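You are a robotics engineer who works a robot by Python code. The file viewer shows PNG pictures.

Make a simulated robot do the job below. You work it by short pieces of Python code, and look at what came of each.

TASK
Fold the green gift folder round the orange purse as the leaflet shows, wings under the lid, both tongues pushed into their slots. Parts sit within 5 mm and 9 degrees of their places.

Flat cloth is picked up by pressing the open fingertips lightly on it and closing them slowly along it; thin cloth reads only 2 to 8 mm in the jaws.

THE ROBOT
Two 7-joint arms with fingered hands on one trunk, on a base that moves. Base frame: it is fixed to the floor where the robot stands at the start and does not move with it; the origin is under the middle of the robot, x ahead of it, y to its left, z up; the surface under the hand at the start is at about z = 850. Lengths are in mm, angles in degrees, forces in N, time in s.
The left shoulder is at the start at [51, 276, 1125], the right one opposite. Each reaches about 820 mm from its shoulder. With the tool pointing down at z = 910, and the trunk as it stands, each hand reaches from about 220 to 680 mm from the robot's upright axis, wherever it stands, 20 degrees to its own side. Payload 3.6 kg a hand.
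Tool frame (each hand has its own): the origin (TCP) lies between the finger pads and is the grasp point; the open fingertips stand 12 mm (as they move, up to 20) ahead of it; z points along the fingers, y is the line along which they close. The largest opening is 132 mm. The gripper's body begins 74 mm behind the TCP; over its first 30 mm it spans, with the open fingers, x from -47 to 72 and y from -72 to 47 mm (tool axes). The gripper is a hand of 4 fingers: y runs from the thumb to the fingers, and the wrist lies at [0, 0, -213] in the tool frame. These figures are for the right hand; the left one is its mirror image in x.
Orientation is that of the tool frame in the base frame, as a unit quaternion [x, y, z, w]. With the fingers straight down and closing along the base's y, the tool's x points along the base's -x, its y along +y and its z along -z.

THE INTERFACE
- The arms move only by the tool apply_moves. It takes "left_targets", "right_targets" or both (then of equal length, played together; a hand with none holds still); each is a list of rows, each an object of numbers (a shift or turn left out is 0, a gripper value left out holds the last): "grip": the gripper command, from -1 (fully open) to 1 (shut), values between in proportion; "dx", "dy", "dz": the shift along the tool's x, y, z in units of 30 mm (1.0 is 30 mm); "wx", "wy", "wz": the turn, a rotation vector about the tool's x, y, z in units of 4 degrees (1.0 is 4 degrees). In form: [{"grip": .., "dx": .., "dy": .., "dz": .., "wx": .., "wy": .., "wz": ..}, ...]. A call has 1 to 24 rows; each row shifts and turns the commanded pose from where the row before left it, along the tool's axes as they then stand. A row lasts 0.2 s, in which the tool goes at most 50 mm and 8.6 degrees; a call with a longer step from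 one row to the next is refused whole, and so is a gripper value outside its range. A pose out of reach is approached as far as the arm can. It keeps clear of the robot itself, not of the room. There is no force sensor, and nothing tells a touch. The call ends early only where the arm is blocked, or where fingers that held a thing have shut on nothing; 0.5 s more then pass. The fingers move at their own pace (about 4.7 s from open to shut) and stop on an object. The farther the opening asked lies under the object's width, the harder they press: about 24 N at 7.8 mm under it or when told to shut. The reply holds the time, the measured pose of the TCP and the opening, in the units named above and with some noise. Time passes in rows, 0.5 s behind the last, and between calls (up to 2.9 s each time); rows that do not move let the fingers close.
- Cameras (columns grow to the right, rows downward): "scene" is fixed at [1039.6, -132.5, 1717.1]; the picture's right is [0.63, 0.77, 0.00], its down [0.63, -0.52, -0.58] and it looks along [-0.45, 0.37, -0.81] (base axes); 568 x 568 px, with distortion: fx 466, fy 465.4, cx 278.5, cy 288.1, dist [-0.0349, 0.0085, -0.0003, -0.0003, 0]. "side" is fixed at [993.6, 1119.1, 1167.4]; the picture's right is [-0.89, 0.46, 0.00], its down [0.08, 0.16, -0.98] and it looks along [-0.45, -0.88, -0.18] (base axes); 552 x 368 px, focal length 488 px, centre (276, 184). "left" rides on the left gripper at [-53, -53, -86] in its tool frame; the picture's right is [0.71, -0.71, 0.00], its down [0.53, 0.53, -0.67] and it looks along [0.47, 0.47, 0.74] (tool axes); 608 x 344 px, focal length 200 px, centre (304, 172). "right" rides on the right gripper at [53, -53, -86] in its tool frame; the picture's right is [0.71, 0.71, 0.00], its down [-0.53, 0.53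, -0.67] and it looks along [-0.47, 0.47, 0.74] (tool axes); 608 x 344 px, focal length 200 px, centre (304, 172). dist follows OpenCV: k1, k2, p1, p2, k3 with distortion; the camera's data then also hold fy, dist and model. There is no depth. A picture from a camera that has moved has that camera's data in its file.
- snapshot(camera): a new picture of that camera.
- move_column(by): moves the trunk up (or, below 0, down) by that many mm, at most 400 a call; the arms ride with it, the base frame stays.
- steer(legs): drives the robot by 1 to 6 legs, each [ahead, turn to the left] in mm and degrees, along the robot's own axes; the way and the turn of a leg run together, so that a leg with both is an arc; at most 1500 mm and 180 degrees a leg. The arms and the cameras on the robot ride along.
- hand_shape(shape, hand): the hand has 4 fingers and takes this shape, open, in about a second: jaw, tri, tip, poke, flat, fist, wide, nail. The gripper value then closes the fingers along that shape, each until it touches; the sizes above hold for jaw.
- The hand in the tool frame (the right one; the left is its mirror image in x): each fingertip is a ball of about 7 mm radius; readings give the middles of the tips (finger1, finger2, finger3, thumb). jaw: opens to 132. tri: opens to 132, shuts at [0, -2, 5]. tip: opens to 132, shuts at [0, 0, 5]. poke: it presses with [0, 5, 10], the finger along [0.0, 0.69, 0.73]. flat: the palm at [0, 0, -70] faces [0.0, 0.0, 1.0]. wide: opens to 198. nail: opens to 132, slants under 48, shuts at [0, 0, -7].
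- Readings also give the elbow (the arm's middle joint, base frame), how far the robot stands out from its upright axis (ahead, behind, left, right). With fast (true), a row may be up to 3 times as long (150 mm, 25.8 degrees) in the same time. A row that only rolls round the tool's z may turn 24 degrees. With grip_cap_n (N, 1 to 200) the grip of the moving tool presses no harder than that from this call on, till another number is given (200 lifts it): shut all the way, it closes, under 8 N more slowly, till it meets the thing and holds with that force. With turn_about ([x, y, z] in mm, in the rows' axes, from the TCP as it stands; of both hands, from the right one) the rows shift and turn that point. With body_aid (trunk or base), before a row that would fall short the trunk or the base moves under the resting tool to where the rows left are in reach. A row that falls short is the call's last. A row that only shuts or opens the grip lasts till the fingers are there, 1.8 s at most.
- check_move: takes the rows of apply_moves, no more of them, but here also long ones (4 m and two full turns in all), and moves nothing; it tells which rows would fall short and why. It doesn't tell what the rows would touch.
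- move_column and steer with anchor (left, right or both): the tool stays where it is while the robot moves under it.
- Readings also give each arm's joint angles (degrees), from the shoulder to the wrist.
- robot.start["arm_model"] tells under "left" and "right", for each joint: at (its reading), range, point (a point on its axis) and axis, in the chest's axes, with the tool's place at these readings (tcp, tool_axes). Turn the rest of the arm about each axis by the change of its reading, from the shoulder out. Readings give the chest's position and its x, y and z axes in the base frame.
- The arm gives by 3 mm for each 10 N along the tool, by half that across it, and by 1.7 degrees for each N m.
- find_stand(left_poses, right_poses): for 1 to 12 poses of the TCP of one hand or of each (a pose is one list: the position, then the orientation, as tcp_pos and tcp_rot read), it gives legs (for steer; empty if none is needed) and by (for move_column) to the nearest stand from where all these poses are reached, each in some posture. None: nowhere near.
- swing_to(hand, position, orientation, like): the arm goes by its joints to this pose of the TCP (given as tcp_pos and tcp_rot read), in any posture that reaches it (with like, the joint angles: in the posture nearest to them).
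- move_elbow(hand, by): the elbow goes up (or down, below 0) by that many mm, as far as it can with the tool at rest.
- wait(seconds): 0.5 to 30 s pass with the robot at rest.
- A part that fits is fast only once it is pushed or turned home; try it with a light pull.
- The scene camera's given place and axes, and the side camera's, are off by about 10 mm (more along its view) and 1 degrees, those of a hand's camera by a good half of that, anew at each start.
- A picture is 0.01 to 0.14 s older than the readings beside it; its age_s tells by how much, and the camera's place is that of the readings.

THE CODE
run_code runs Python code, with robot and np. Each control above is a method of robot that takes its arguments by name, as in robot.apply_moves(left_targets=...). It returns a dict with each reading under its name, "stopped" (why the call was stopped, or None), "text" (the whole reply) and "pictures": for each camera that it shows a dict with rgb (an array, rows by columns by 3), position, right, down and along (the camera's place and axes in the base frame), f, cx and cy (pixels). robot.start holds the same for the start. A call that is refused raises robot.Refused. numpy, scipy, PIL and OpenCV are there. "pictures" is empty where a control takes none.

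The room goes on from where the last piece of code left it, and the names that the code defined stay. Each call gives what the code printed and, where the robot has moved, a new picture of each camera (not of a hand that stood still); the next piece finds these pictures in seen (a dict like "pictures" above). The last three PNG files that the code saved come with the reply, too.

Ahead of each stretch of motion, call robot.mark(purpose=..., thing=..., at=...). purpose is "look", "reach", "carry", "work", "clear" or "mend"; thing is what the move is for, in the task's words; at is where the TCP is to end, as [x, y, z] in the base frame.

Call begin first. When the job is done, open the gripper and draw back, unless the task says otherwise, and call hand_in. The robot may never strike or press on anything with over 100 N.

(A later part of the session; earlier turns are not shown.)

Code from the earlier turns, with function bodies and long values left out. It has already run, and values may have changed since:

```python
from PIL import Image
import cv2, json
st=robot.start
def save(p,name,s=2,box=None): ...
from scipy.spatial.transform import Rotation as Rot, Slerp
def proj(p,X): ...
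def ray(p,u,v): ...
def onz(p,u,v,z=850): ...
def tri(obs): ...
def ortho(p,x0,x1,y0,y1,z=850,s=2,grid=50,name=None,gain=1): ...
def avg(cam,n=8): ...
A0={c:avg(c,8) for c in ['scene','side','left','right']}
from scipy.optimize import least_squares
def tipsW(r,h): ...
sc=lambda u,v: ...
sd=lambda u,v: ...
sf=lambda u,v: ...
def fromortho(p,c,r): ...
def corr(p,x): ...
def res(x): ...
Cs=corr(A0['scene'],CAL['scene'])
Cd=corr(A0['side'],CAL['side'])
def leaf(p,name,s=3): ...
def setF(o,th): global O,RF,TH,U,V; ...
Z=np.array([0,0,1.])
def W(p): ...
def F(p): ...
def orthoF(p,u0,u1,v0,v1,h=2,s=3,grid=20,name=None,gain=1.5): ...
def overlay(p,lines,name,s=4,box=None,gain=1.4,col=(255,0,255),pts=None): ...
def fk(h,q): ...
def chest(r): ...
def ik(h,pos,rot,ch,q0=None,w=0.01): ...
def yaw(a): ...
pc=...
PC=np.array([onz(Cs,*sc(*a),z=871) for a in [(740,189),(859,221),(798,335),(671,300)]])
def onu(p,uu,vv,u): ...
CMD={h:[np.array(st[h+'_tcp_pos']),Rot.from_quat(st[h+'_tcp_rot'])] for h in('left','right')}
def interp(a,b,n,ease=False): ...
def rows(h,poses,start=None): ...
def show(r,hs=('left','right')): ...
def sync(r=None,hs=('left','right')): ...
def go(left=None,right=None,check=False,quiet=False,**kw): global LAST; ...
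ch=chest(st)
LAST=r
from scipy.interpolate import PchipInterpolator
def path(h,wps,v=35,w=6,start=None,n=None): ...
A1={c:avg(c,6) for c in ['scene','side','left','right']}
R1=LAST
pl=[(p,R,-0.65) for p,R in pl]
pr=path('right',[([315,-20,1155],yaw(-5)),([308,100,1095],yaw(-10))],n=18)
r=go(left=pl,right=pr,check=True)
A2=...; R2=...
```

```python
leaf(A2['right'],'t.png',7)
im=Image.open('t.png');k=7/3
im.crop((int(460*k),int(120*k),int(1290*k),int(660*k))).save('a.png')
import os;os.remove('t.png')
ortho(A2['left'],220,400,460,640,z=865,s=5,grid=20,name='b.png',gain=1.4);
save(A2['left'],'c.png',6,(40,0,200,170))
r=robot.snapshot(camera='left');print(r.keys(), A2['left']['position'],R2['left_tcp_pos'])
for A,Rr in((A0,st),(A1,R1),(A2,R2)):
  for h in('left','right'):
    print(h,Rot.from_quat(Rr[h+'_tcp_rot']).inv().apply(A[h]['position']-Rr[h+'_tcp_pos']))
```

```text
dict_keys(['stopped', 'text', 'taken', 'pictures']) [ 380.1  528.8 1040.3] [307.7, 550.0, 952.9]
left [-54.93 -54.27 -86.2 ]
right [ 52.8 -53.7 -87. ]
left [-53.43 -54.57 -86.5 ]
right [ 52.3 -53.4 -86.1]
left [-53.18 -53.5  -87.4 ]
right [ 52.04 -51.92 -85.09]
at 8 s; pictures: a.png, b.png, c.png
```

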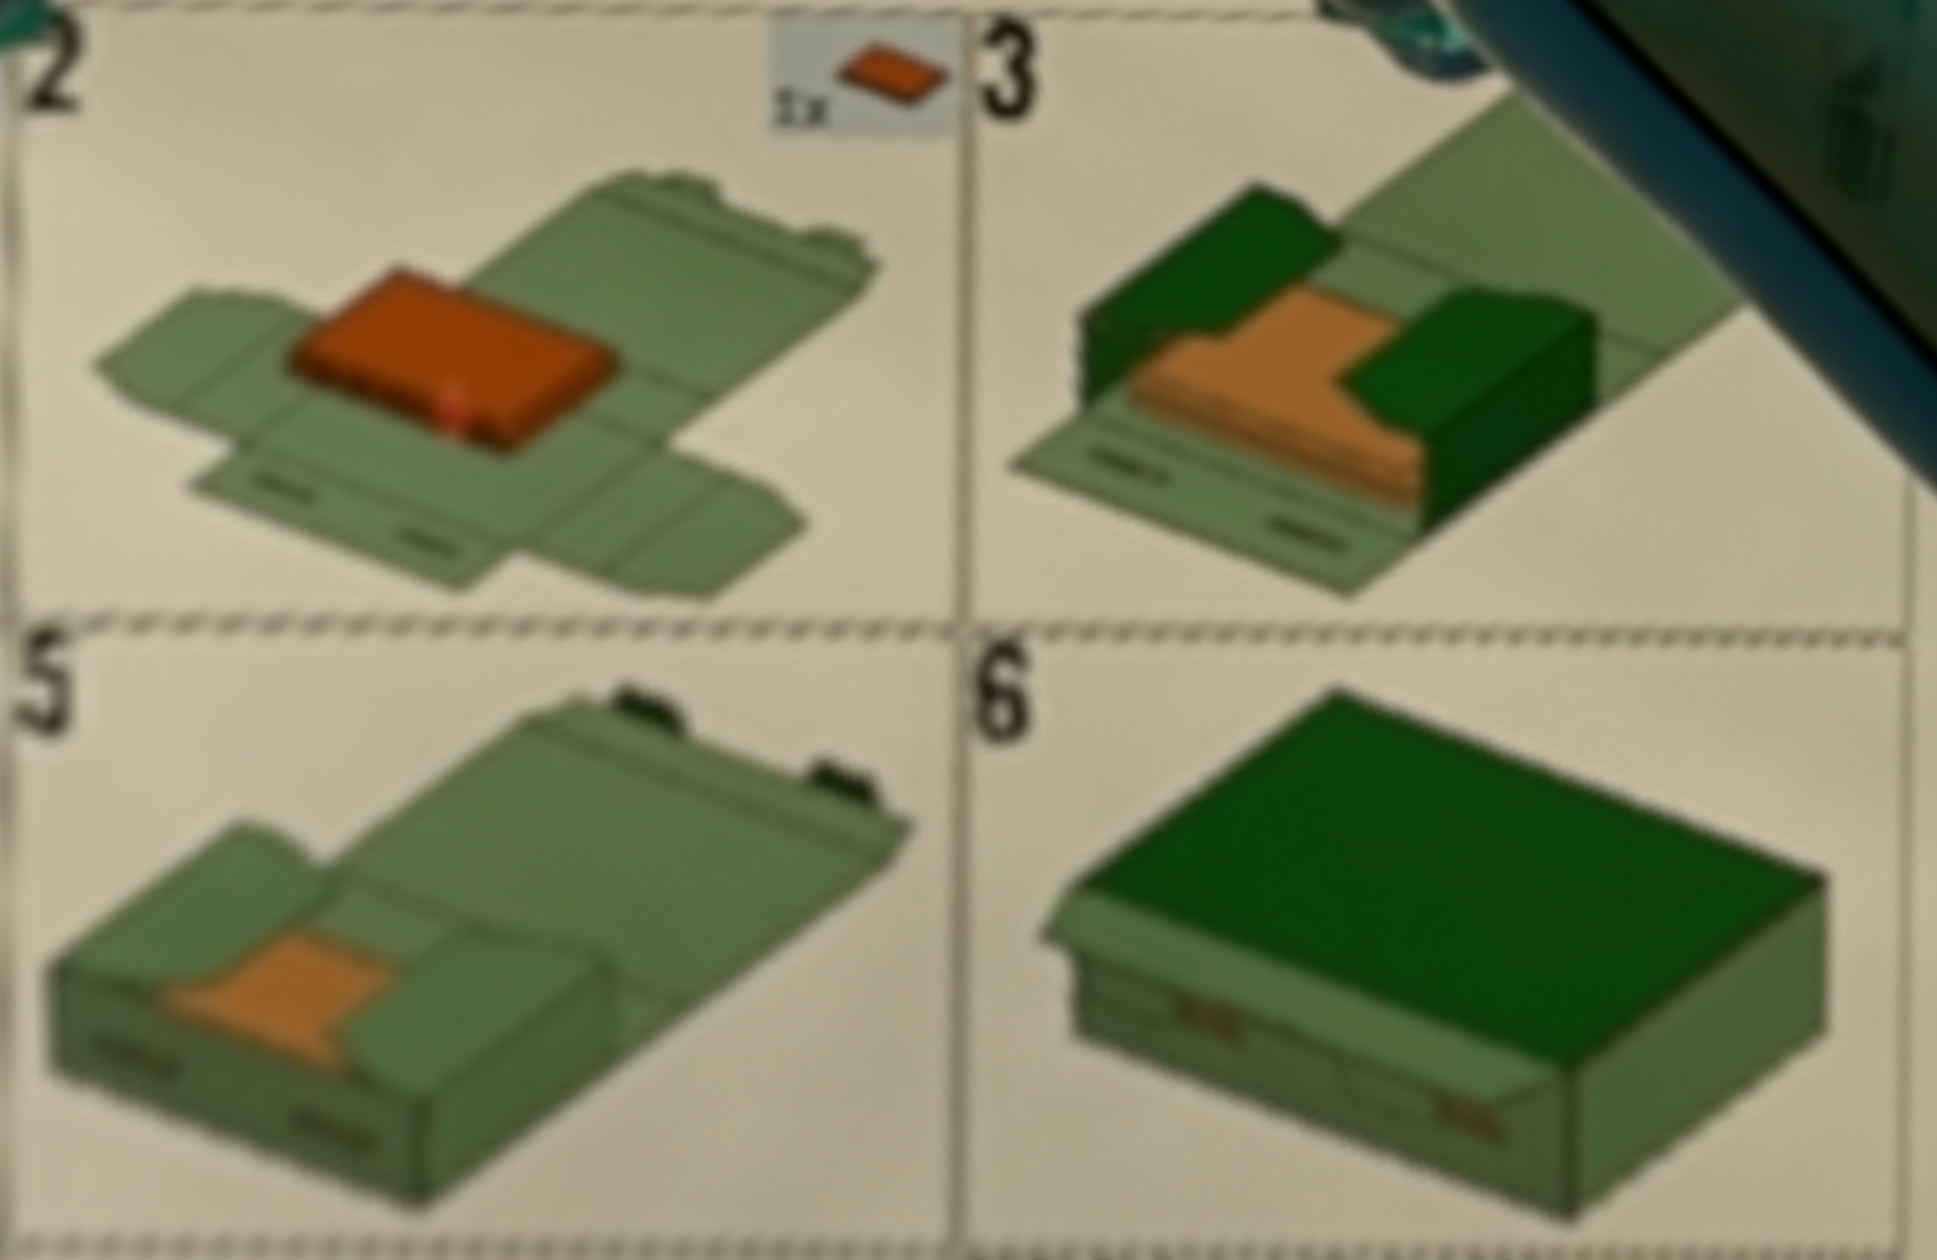

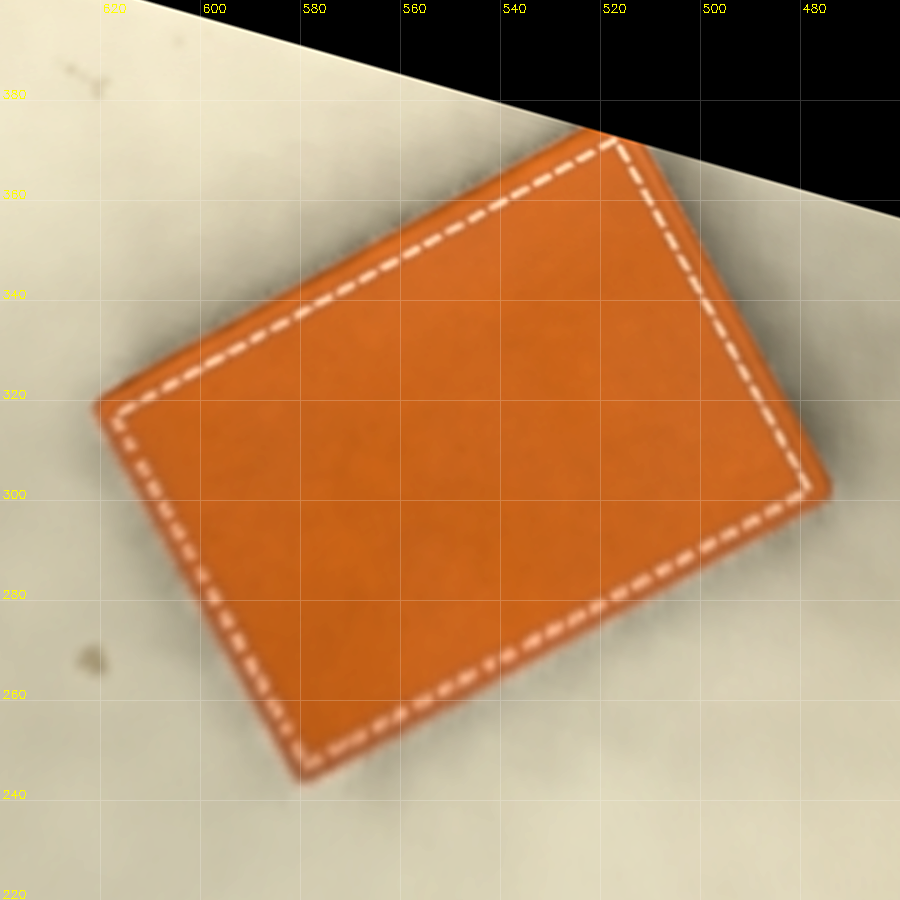

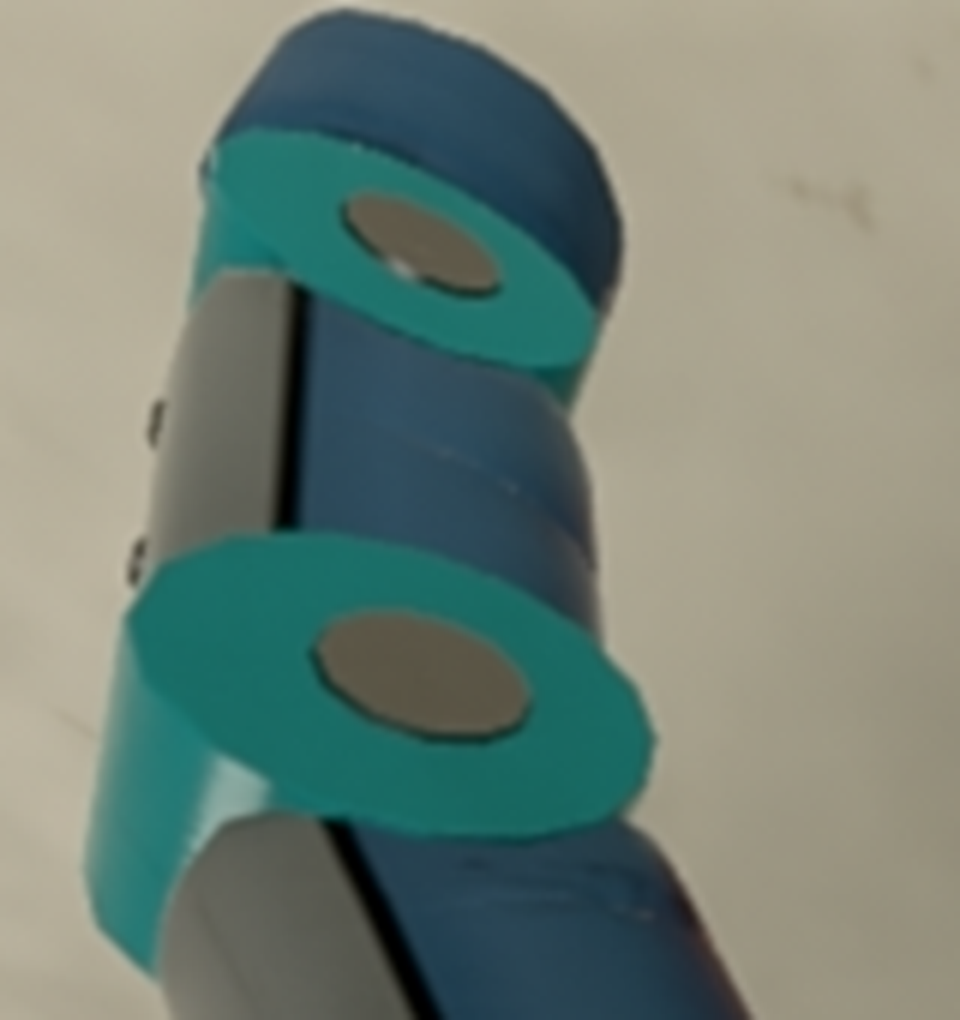

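```python
def crop(p,box,s,g=1.5): return overlay(p,[],None,s,box,g)
Image.fromarray(np.vstack([crop(A0['right'],(220,0,520,110),4,2),crop(A1['right'],(220,0,520,110),4,2),crop(A2['right'],(220,0,520,110),4,2)])).save('a.png')
Image.fromarray(np.hstack([crop(A2['scene'],(20,190,170,350),5,2),crop(A1['scene'],(20,190,170,350),5,2)])).save('b.png')
ortho(A1['right'],-300,600,-600,400,z=200,s=1,grid=100,name='c.png',gain=1.8)
ps=np.array([robot.snapshot(camera='left')['pictures']['left']['position'] for i in range(6)]);print(ps)
```

```text
[[ 380.1  528.8 1040.3]
 [ 380.1  528.8 1040.3]
 [ 380.1  528.8 1040.3]
 [ 380.1  528.8 1040.3]
 [ 380.1  528.8 1040.3]
 [ 380.1  528.8 1040.3]]
at 8 s; pictures: a.png, b.png, c.png
```

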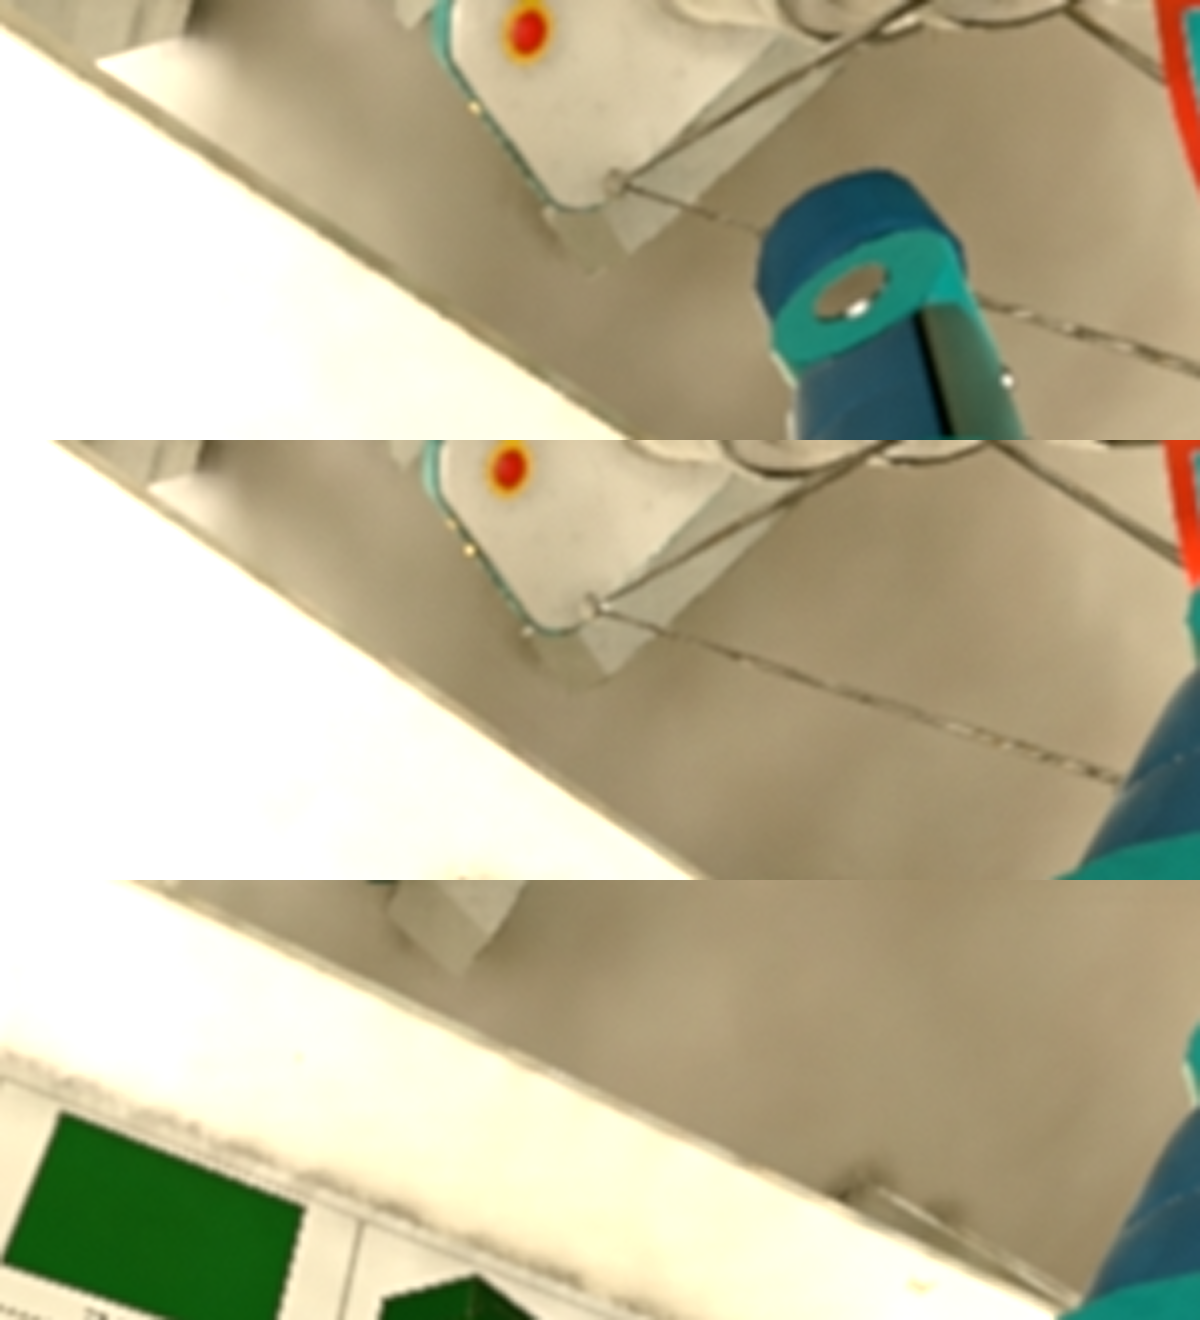

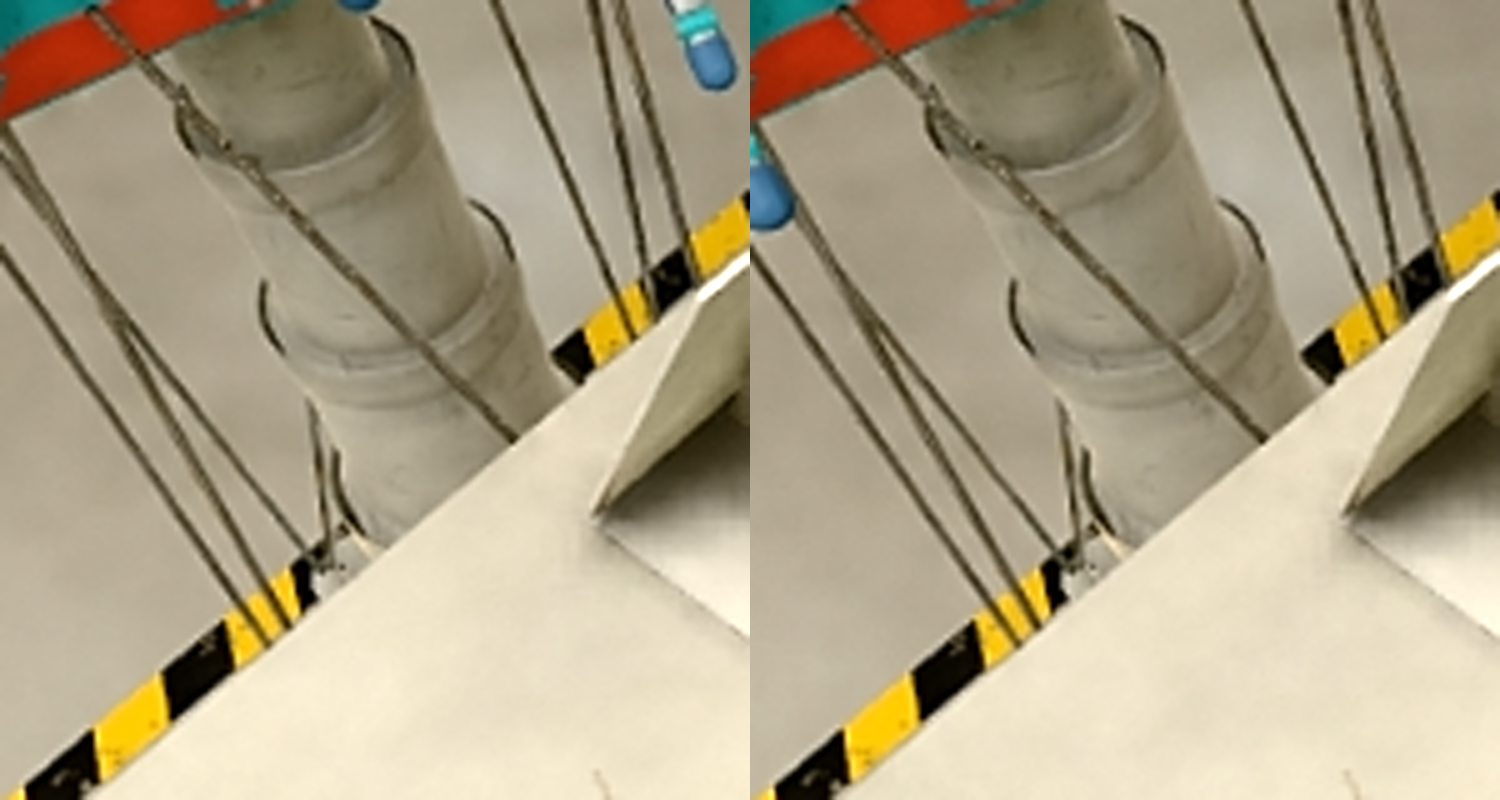

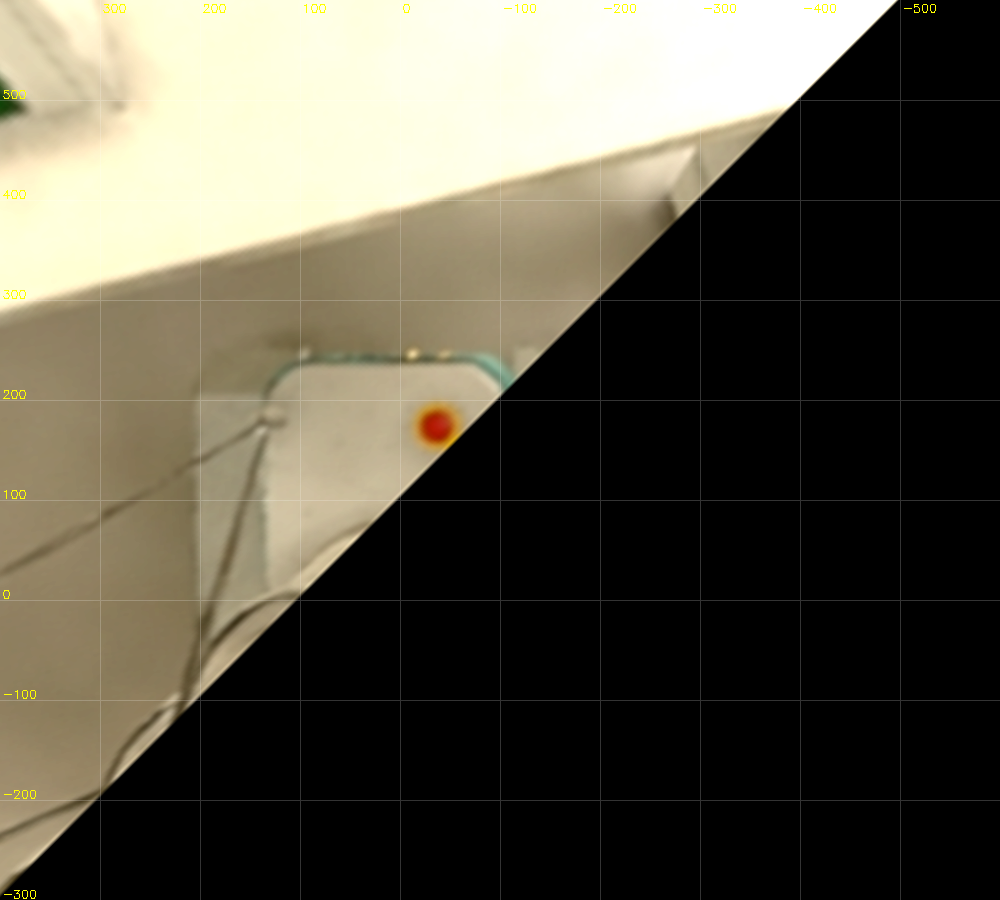

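```python
def g(wd,mx=132): return 1-2*wd/mx
robot.mark(purpose='reach',thing='orange purse',at=[308,548,874])
r=robot.hand_shape(shape='nail',hand='right');LAST=r;show(r,['right'])
pl=[(p,R,g(144,198)) for p,R in path('left',[([308,548,874],yaw(28.7))],n=12)]
pr=[(p,R,g(88)) for p,R in path('right',[([330,-190,1130],yaw(0))],n=12)]
go(left=pl,right=pr)
A3={c:avg(c,6) for c in ['scene','side','left','right']};R3=LAST
save(A3['side'],'a.png',6,(410,200,552,310))
```

```text
t 9.3 stopped None
right F [-359.06  190.71  246.  ] err [-1.34  1.25  1.  ] [0.04 0.11 0.24] w 131.9 q [106.9, 11.0, -70.3, 89.8, 103.5, -90.3, 20.9] 
   tips [[95.8, -0.3, -9.3], [0.3, 74.1, 5.4], [-94.9, -0.7, -10.4], [-0.2, -73.0, 4.6]]
t 12.2 stopped None
left F [-252.6   624.95   26.6 ] err [-1.36  0.33  2.6 ] [ 0.   -0.11  0.15] w 143.5 q [64.0, 102.4, -100.8, 108.7, -86.2, 49.0, -44.4] 
   tips [[-77.9, 0.1, 2.4], [-0.1, 77.8, 2.2], [79.2, 0.3, 1.7], [0.0, -79.8, 2.0]]
right F [-407.62  -95.66  282.  ] err [-2.34  1.81  2.  ] [ 0.03  0.11 -0.  ] w 88.2 q [90.2, 63.4, -58.4, 126.8, 111.3, -97.6, -4.6] 
   tips [[94.9, -0.2, -8.9], [-0.4, 50.6, 5.4], [-95.0, 0.4, -7.8], [0.1, -52.0, 5.9]]
at 12 s; pictures: scene, right, left, side, a.png
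```

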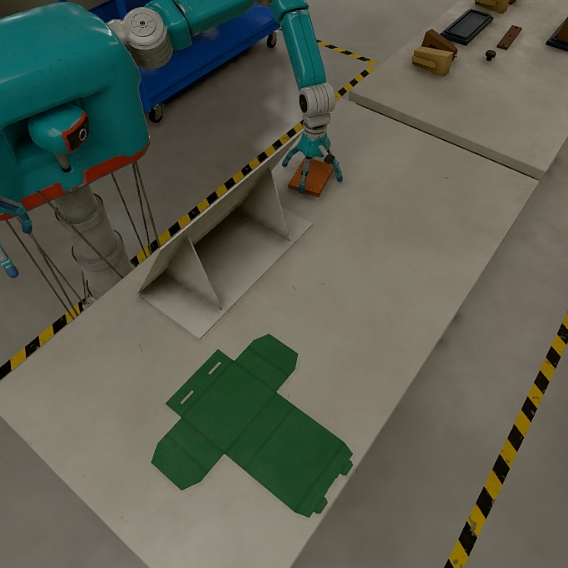

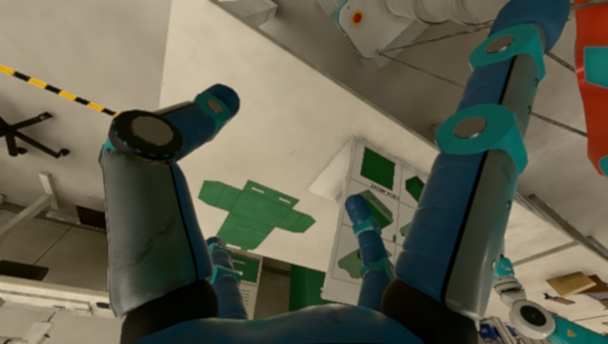

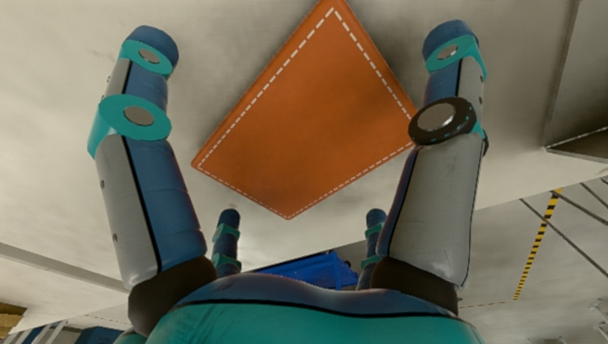

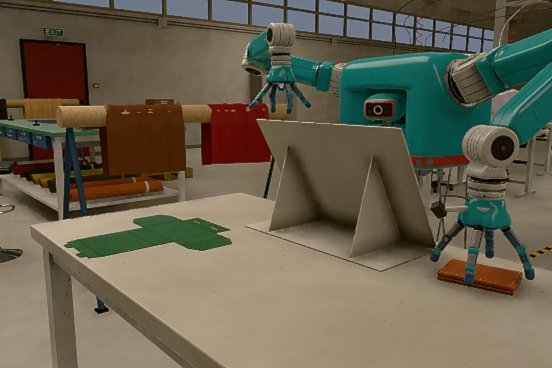

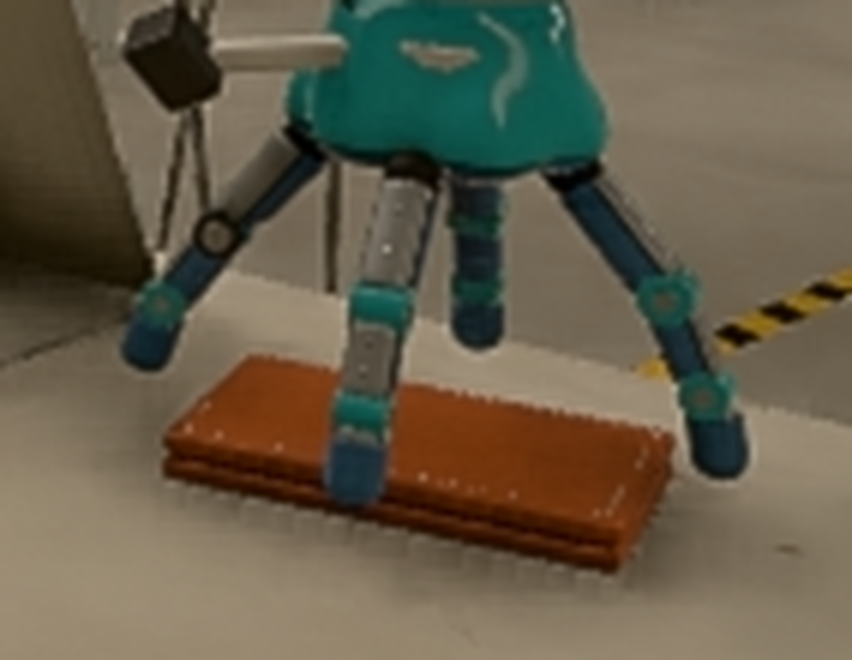

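```python
def toolcam(h,rgb):
    sx=1 if h=='right' else -1
    r=np.array([1,sx*1.,0])/2**.5;a=np.array([-sx*.4722,.4722,.7443]);a/=np.linalg.norm(a)
    return dict(rgb=rgb,position=np.array([sx*53.,-53,-86]),right=r,along=a,down=np.cross(a,r),f=199.7,cx=304.,cy=172.)
def ball(p,c,r=7,n=40):
    d=np.asarray(c)-p['position'];D=np.linalg.norm(d);d=d/D;e1=np.cross(d,p['down']);e1/=np.linalg.norm(e1);e2=np.cross(d,e1)
    t=np.linspace(0,2*np.pi,n)[:,None];rr=r*np.sqrt(1-(r/D)**2)
    return c-d*r*r/D+rr*(np.cos(t)*e1+np.sin(t)*e2)
def tipsheet(items,name,cal=None):
    out=[]
    for h,A,Rr in items:
        p=toolcam(h,np.pad(A[h]['rgb'],((40,40),(0,0),(0,0))));p['cy']+=40
        if cal: p=corr(p,cal[h])
        row=[]
        for c in np.array(Rr[h+'_fingertips']):
            u,v=proj(p,c).astype(int);u=np.clip(u,32,570);v=np.clip(v,32,380)
            im=overlay(p,[ball(p,c)],None,5,(u-30,v-30,u+30,v+30),2);cv2.putText(im,f'{h} {u-30},{v-70}',(3,14),0,.5,(255,0,0),1);row.append(im)
        out.append(np.hstack(row))
    Image.fromarray(np.vstack(out)).save(name)
tipsheet([('left',A0,st),('left',A3,R3),('right',A0,st),('right',A3,R3)],'a.png')
```

```text
at 12 s; pictures: a.png
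```

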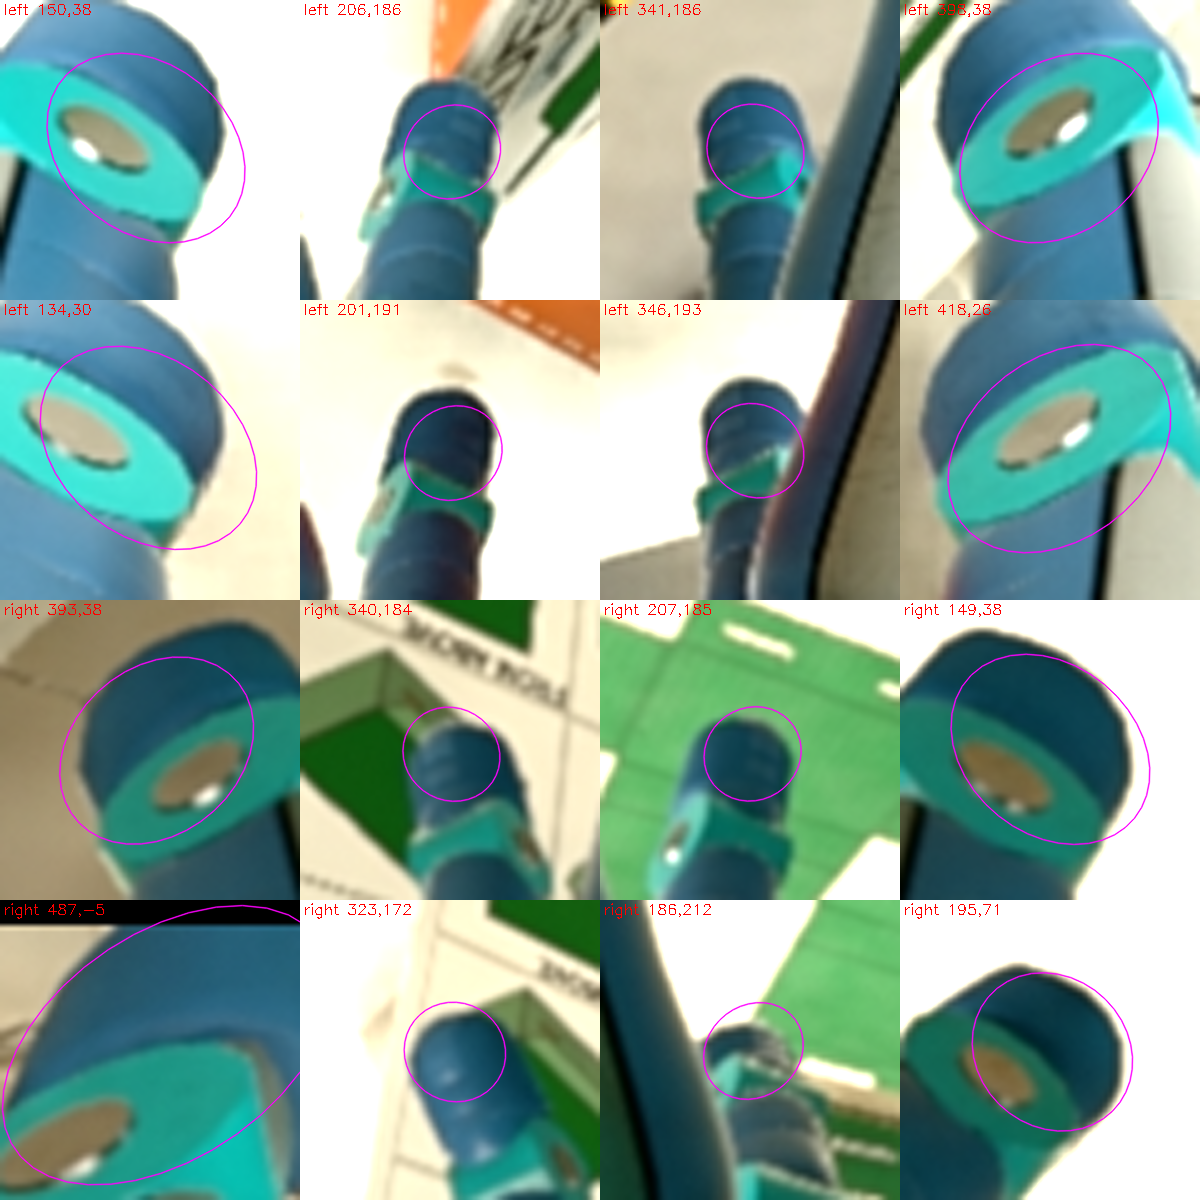

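```python
def pin(rgb,u,v,R=30):
    im=np.pad(np.asarray(rgb,np.float32),((40,40),(40,40),(0,0)))[v+40-R:v+40+R,u+40-R:u+40+R]
    im=cv2.resize(im,None,fx=4,fy=4,interpolation=cv2.INTER_CUBIC);red=im[...,0]
    c=np.median(red[4*R-8:4*R+8,4*R-8:4*R+8]);best=None
    for f in(.68,.75,.82):
        m=cv2.morphologyEx((red>c*f).astype(np.uint8),cv2.MORPH_OPEN,np.ones((5,5)))
        n,l=cv2.connectedComponents(m);k=l[4*R,4*R]
        if k==0: continue
        cn=max(cv2.findContours((l==k).astype(np.uint8),cv2.RETR_EXTERNAL,cv2.CHAIN_APPROX_NONE)[0],key=len)
        e=cv2.fitEllipse(cn);q=cv2.contourArea(cn)/(np.pi*e[1][0]*e[1][1]/4)
        if abs(q-1)<.03 and e[1][1]<260: best=e;break
    if best is None: return None
    return np.array([u-R+(best[0][0]+.5)/4,v-R+(best[0][1]+.5)/4])
PIN=[('left',A0,st,0,(170,65),(160,119)),('left',A0,st,3,(428,62),(431,116)),('right',A0,st,3,(169,72),(158,131)),('right',A0,st,0,(432,72),(442,131)),
('left',A1,R1,0,None,(101,118)),('left',A1,R1,3,(537,14),(487,108)),('right',A1,R1,3,(50,30),(96,125)),('right',A1,R1,0,(560,24),(505,125)),
('left',A2,R2,0,(109,40),(107,110)),('left',A2,R2,3,(494,31),(463,108)),('left',A3,R3,0,(149,56),(139,114)),('left',A3,R3,3,(447,51),(435,116)),
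('right',A3,R3,3,(214,103),(149,131)),('right',A3,R3,0,(499,44),(469,127))]
OBS=[]
for h,A,Rr,i,d,m in PIN:
    o=dict(h=h,i=i,tip=np.array(Rr[h+'_fingertips'][i]),d=pin(A[h]['rgb'],*d) if d else None,m=pin(A[h]['rgb'],*m),t=None);OBS.append(o);print(h,i,o['d'],o['m'])
for h,Rr,i,t,d in [('left',st,1,(235.2,212.4),(222.8,225.5)),('left',st,2,(370.6,211.6),None),('left',R3,1,(230,218.6),(217,233.5)),('left',R3,2,(376,218.8),None),('right',st,1,(372.4,218.8),(384,233.5)),('right',st,2,(235.4,218.4),(222,233.3)),('right',R3,1,(355.4,204.2),None)]:
    OBS.append(dict(h=h,i=i,tip=np.array(Rr[h+'_fingertips'][i]),d=None if d is None else np.array(d),m=None,t=np.array(t)))
def faxes(h,i):
    sx=1 if h=='right' else -1
    e=np.array([[sx,0,0],[0,1,0],[-sx,0,0],[0,-1,0]][i],float)
    s=np.array([0,-1.,0]) if i in(0,2) else np.array([sx,0,0.])
    return e,s
def fchain(G,a):
    p=np.array(G[:2]);o=[p]
    for l,t in zip(G[2:5],np.radians(a)): p=p+l*np.array([np.sin(t),np.cos(t)]);o.append(p)
    return np.array(o)
G0=np.array([37,-72,48,24,17,8.5,8.5])
def resF(x):
    r=[];C={h:corr(toolcam(h,None),x[6*k:6*k+6]) for k,h in enumerate(('left','right'))}
    r+=list(x[:12]/np.tile([3.5]*3+[.4]*3,2));G=x[12:19];r+=list((G-G0)/[4,4,8,8,8,1.5,1.5])
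    for j,o in enumerate(OBS):
        a=x[19+3*j:22+3*j];c=fchain(G,a);e,s=faxes(o['h'],o['i']);X=c[:,:1]*e+c[:,1:]*Z
        r+=list((X[3]-o['tip'])/.6);r.append((a[1]-a[2]-10)/60)
        if o['m'] is not None: r+=list((proj(C[o['h']],X[1]+s*G[5])-o['m'])/.6)
        if o['d'] is not None: r+=list((proj(C[o['h']],X[2]+s*G[6])-o['d'])/.6)
        if o['t'] is not None: r+=list((proj(C[o['h']],X[3])-o['t'])/.8)
    return np.array(r)
x0=np.r_[np.zeros(12),G0,np.ravel([[40,20,10] if np.hypot(*o['tip'][:2])>60 else [40,-20,-30] for o in OBS])]
sF=least_squares(resF,x0,loss='soft_l1');print(sF.cost,len(sF.fun));print(sF.x[:12].reshape(2,6),sF.x[12:19]);
for o,a in zip(OBS,sF.x[19:].reshape(-1,3)): print(o['h'],o['tip'],a)
print(np.sqrt(np.diag(np.linalg.inv(sF.jac.T@sF.jac)))[:19])
HC={'left':sF.x[:6],'right':sF.x[6:12]}
```

```text
left 0 None [159.79 119.71]
left 3 None [432.32 117.99]
right 3 None [160.49 132.21]
right 0 None [443.   131.69]
left 0 None [113.85 112.7 ]
left 3 None [487.24 108.98]
right 3 None [ 95.05 125.02]
right 0 None [505.57 124.78]
left 0 None [110.58 111.91]
left 3 None [465.06 111.51]
left 0 None [139.11 115.3 ]
left 3 None [436.59 117.06]
right 3 [214.84 106.25] [152.5  130.38]
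right 0 None [470.14 127.45]
7.6501006459455185 155
[[ 2.77  0.14 -1.71  0.02  0.13  0.41]
 [-0.38  1.44  2.97  0.21  0.03  0.12]] [ 36.32 -72.93  41.01  28.45  18.36   8.53   7.45]
left [-73.    0.2   5. ] [34.82 23.97  5.35]
left [  0.5 -73.3   5. ] [33.85 25.83  5.48]
right [ -0.1 -72.9   4.6] [33.48 28.57  1.12]
right [71.8 -0.4  5.9] [33.39 21.99  7.07]
left [-101.8   -0.5  -14.8] [47.5  53.89 41.93]
left [  -0.2 -104.8  -17.7] [49.47 53.07 51.74]
right [  -0.1 -104.7  -17.9] [49.86 54.43 49.08]
right [103.6  -0.2 -16.9] [49.34 55.72 43.65]
left [-87.7  -0.5  -5. ] [48.29 37.25 11.18]
left [  0.  -89.1  -5.1] [43.77 43.97 14.75]
left [-77.9   0.1   2.4] [40.97 21.12 13.99]
left [  0.  -79.8   2. ] [35.25 34.37 11.82]
right [  0.1 -52.    5.9] [ 35.85 -14.64  -3.66]
right [94.9 -0.2 -8.9] [41.03 53.2  28.98]
left [ 0.4 73.2  4.9] [36.86 13.34 17.68]
left [73.3  0.   4.9] [36.26 19.73  9.73]
left [-0.1 77.8  2.2] [42.37 19.26 14.52]
left [79.2  0.3  1.7] [41.58 23.6  13.6 ]
right [-0.3 71.5  5.4] [39.16  8.5  16.62]
right [-71.8   0.5   4.8] [38.6  10.77 14.57]
right [-0.4 50.6  5.4] [ 36.44  -8.52 -18.53]
[0.75 0.73 0.94 0.3  0.33 0.13 0.76 0.76 0.95 0.36 0.31 0.16 2.6  2.89 4.01 2.09 2.11 1.4  0.98]
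at 12 s; pictures: none, as the robot has not moved
```

```python
def pin(rgb,u,v,R=36,dark=False):
    im=np.pad(np.asarray(rgb,np.float32),((40,40),(40,40),(0,0)))[v+40-R:v+40+R,u+40-R:u+40+R]
    im=cv2.resize(im,None,fx=4,fy=4,interpolation=cv2.INTER_CUBIC)
    if dark:
        f=im[...,0];c=np.median(f[4*R-16:4*R+8,4*R-16:4*R+8]);m=f>c*.74
    else: m=(im[...,0]>.75*im[...,1])&(im[...,0]>25)
    m=cv2.morphologyEx(m.astype(np.uint8),cv2.MORPH_OPEN,np.ones((5,5)))
    n,l=cv2.connectedComponents(m);k=l[4*R,4*R];vis=np.clip(im*1.8,0,255).astype(np.uint8);out=None
    if k:
        cn=cv2.convexHull(max(cv2.findContours((l==k).astype(np.uint8),cv2.RETR_EXTERNAL,cv2.CHAIN_APPROX_NONE)[0],key=len))
        M=cv2.moments(cn);cv2.polylines(vis,[cn],True,(255,0,255),1);out=np.array([u-R+(M['m10']/M['m00']+.5)/4,v-R+(M['m01']/M['m00']+.5)/4])
    VIS.append(cv2.resize(vis,(170,170)));return out
VIS=[]
for o,(h,A,Rr,i,d,m) in zip(OBS,PIN):
    o['d']=pin(A[h]['rgb'],*(d or (66,14)));o['m']=pin(A[h]['rgb'],*m,dark=i==3);print(h,i,o['d'],o['m'])
Image.fromarray(np.vstack([np.hstack(VIS[i:i+7]) for i in range(0,28,7)])).save('a.png')
sF=least_squares(resF,x0,loss='soft_l1');print(sF.cost,len(sF.fun));print(sF.x[:12].reshape(2,6),sF.x[12:19]);
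for o,a in zip(OBS,sF.x[19:].reshape(-1,3)): print(o['h'],o['tip'],a)
print(np.sqrt(np.diag(np.linalg.inv(sF.jac.T@sF.jac)))[:19])
HC={'left':sF.x[:6],'right':sF.x[6:12]}
def hcam(h,p):
    n=toolcam(h,None);Mn=np.array([n['right'],n['down'],n['along']]).T;Mw=np.array([p['right'],p['down'],p['along']]).T
    R=Rot.from_matrix(Mw@Mn.T);return corr(p,np.r_[R.apply(HC[h][:3]),R.apply(HC[h][3:])])
Image.fromarray(np.hstack([ortho(hcam('left',A[ 'left']),220,400,460,640,z=865,s=4,grid=20,gain=1.4) for A in(A2,A3)])).save('b.png')
```

```text
left 0 [170.82  65.97] [159.91 119.98]
left 3 [428.31  62.67] [432.22 118.11]
right 3 [169.65  73.56] [160.5 132.4]
right 0 [432.89  73.35] [442.98 131.78]
left 0 None None
left 3 [538.46  15.41] [487.09 109.06]
right 3 [44.81 27.85] [ 95.03 125.01]
right 0 [559.91  24.25] [505.34 124.89]
left 0 [110.22  40.71] [110.48 112.46]
left 3 [496.5   30.94] [464.98 111.57]
left 0 [149.24  56.16] [138.98 115.8 ]
left 3 [447.79  52.13] [436.54 117.13]
right 3 [214.63 106.23] [152.39 130.39]
right 0 [499.81  44.32] [470.07 127.53]
12.012310069712667 177
[[ 2.99  0.39 -2.08  0.13  0.05  0.45]
 [ 0.19  2.22  2.06  0.71  0.01  0.31]] [ 36.44 -72.89  40.72  28.13  18.53   8.14   7.6 ]
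left [-73.    0.2   5. ] [34.64 20.22 11.58]
left [  0.5 -73.3   5. ] [33.58 22.63 11.03]
right [ -0.1 -72.9   4.6] [33.33 22.08 11.2 ]
right [71.8 -0.4  5.9] [34.15 20.19  8.51]
left [-101.8   -0.5  -14.8] [48.37 49.56 46.57]
left [  -0.2 -104.8  -17.7] [49.37 49.87 56.38]
right [  -0.1 -104.7  -17.9] [50.14 49.91 55.12]
right [103.6  -0.2 -16.9] [50.25 49.97 50.32]
left [-87.7  -0.5  -5. ] [48.31 31.58 19.79]
left [  0.  -89.1  -5.1] [43.62 42.89 17.04]
left [-77.9   0.1   2.4] [40.9  23.68 10.64]
left [  0.  -79.8   2. ] [35.01 32.13 15.86]
right [  0.1 -52.    5.9] [ 35.78 -14.47  -3.79]
right [94.9 -0.2 -8.9] [41.88 41.82 44.52]
left [ 0.4 73.2  4.9] [35.93 14.37 18.03]
left [73.3  0.   4.9] [35.08 20.75 10.75]
left [-0.1 77.8  2.2] [41.53 20.17 15.01]
left [79.2  0.3  1.7] [40.53 24.53 14.53]
right [-0.3 71.5  5.4] [37.65 10.29 16.67]
right [-71.8   0.5   4.8] [37.86 12.   14.52]
right [-0.4 50.6  5.4] [ 35.76  -7.95 -17.96]
[0.63 0.68 0.77 0.29 0.29 0.1  0.64 0.7  0.78 0.36 0.27 0.11 2.53 2.81 3.86 1.33 1.84 1.02 0.81]
at 12 s; pictures: a.png, b.png
```

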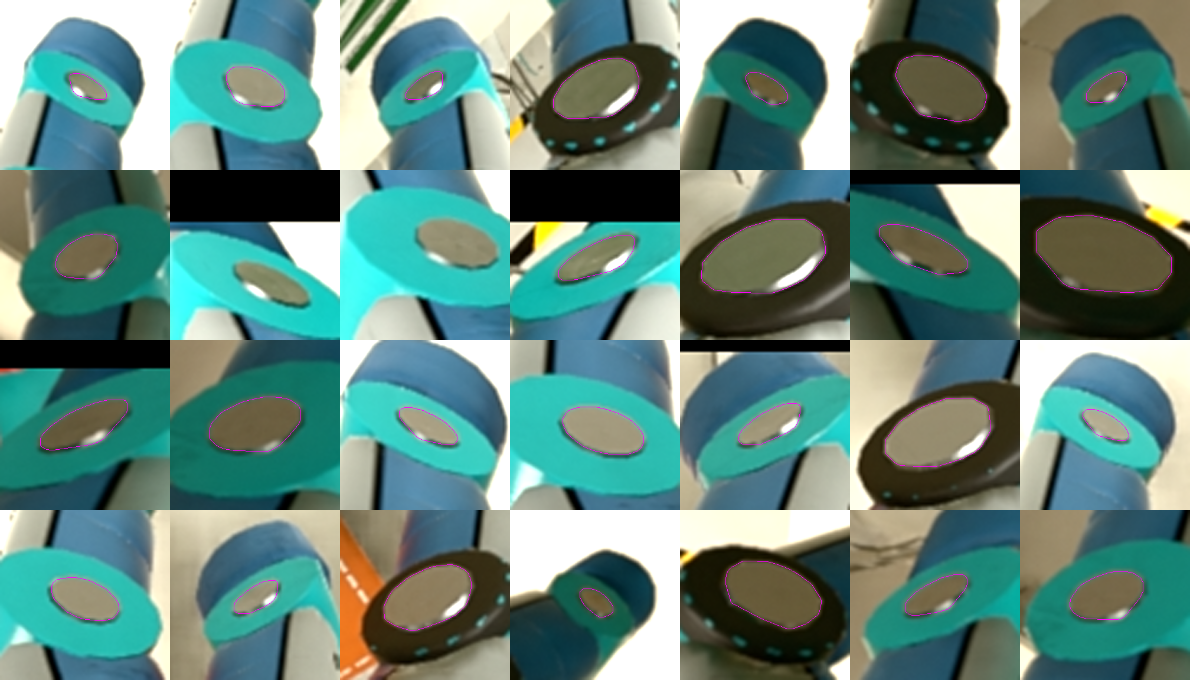

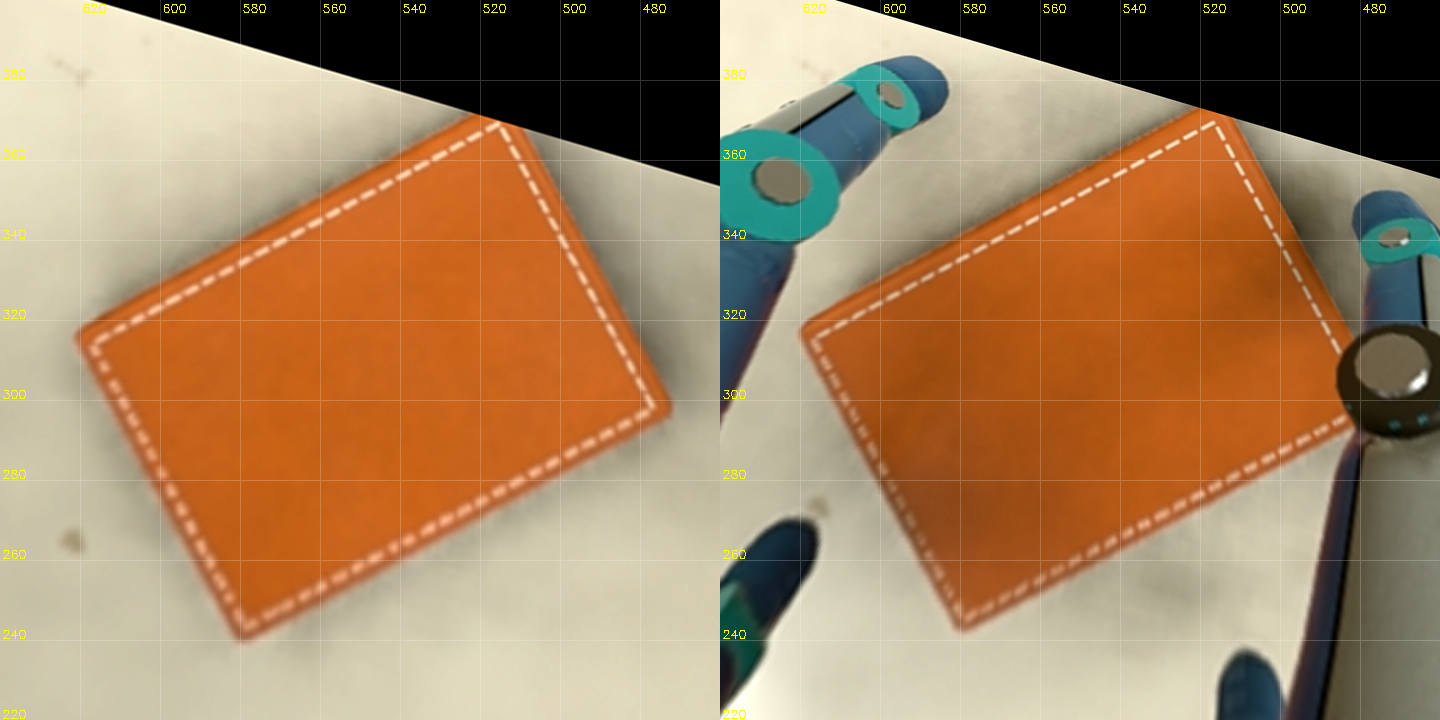

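```python
CMD['left'][0]=CMD['left'][0]+[0,.5,2.6]; CMD['right'][0]=CMD['right'][0]+[-2,.4,1.3]
robot.mark(purpose='reach',thing='orange purse',at=[306,548,862])
pl=path('left',[([306,548,862.3],yaw(28.7))],n=3)
go(left=pl)
r=go(left=[(*pl[-1],1)]*2,grip_cap_n=8)
save(r['pictures']['side'],'a.png',6,(410,200,552,310)) if 'side' in r['pictures'] else None
```

```text
t 13.2 stopped None
left F [-254.52  625.52   12.9 ] err [-1.34  0.43  0.6 ] [0.11 0.   0.15] w 143.5 q [62.4, 101.1, -101.4, 108.0, -87.3, 46.8, -43.7] 
   tips [[-77.9, 0.1, 2.4], [-0.1, 77.8, 2.2], [79.2, 0.3, 1.7], [0.0, -79.8, 2.0]]
t 16.4 stopped None
left F [-254.25  625.35   13.4 ] err [-1.07  0.26  1.1 ] [0.23 0.12 0.26] w 102.5 q [62.5, 101.0, -101.3, 107.9, -87.3, 47.1, -43.7] 
   tips [[-49.7, 0.0, 5.3], [0.3, 65.7, 5.2], [48.3, 0.7, 4.9], [-0.1, -66.0, 5.0]]
at 16 s; pictures: scene, left, side
```

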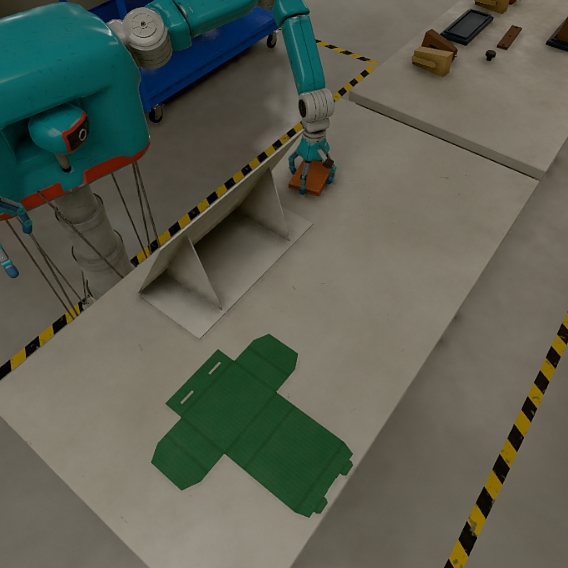

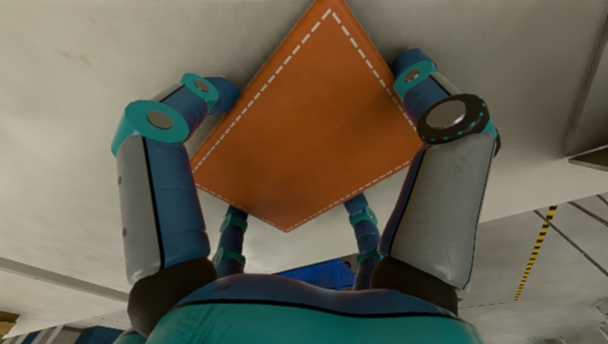

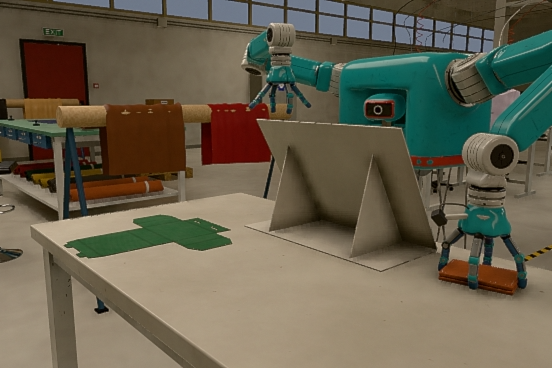

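```python
A4={c:avg(c,4) for c in ['left']};R4=LAST
robot.mark(purpose='carry',thing='orange purse',at=[320,260,1165])
pl=path('left',[([304,552,900],yaw(28.7)),([298,560,1100],yaw(28.7)),([300,500,1165],yaw(22)),([320,260,1165],yaw(0))],n=24)
pr=[(*CMD['right'],g(36))]*24
r=go(left=pl,right=pr,check=True)
if 'every row' in r['text']:
    go(left=pl,right=pr)
    A5={c:avg(c,6) for c in ['scene','side','left','right']};R5=LAST
    Image.fromarray(crop(A5['right'],(130,60,400,260),5,2)).save('a.png')
    Image.fromarray(crop(A5['side'],(230,50,330,130),10,2)).save('b.png')
```

```text
every row is in reach
left fingertips at the last pose, as now bent (base frame): [[369.0, 260.0, 1159.0], [319.0, 326.0, 1158.0], [271.0, 260.0, 1159.0], [319.0, 194.0, 1159.0]]
right fingertips at the last pose, as now bent (base frame): [[234.0, -190.0, 1139.0], [329.0, -139.0, 1126.0], [424.0, -190.0, 1139.0], [329.0, -241.0, 1125.0]]
t 21.7 stopped None
left F [-310.12  342.73  314.1 ] err [-2.09  0.72 -0.9 ] [ 0.2  -0.17  0.23] w 100.9 q [97.7, 81.1, -64.9, 128.7, -61.2, 95.7, -18.1] 
   tips [[-48.2, 0.0, 4.6], [-0.1, 66.6, 5.5], [47.2, 0.3, 5.2], [-0.1, -66.0, 5.0]]
right F [-407.38  -95.51  281.7 ] err [-0.25  1.09  0.4 ] [ 0.03  0.11 -0.  ] w 35.9 q [90.2, 63.3, -58.5, 126.7, 111.2, -97.6, -4.5] 
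   tips [[89.5, -0.1, -3.9], [-0.6, 24.2, -6.9], [-90.4, -0.4, -3.7], [-0.6, -25.2, -7.4]]
at 22 s; pictures: scene, right, left, side, a.png, b.png
```

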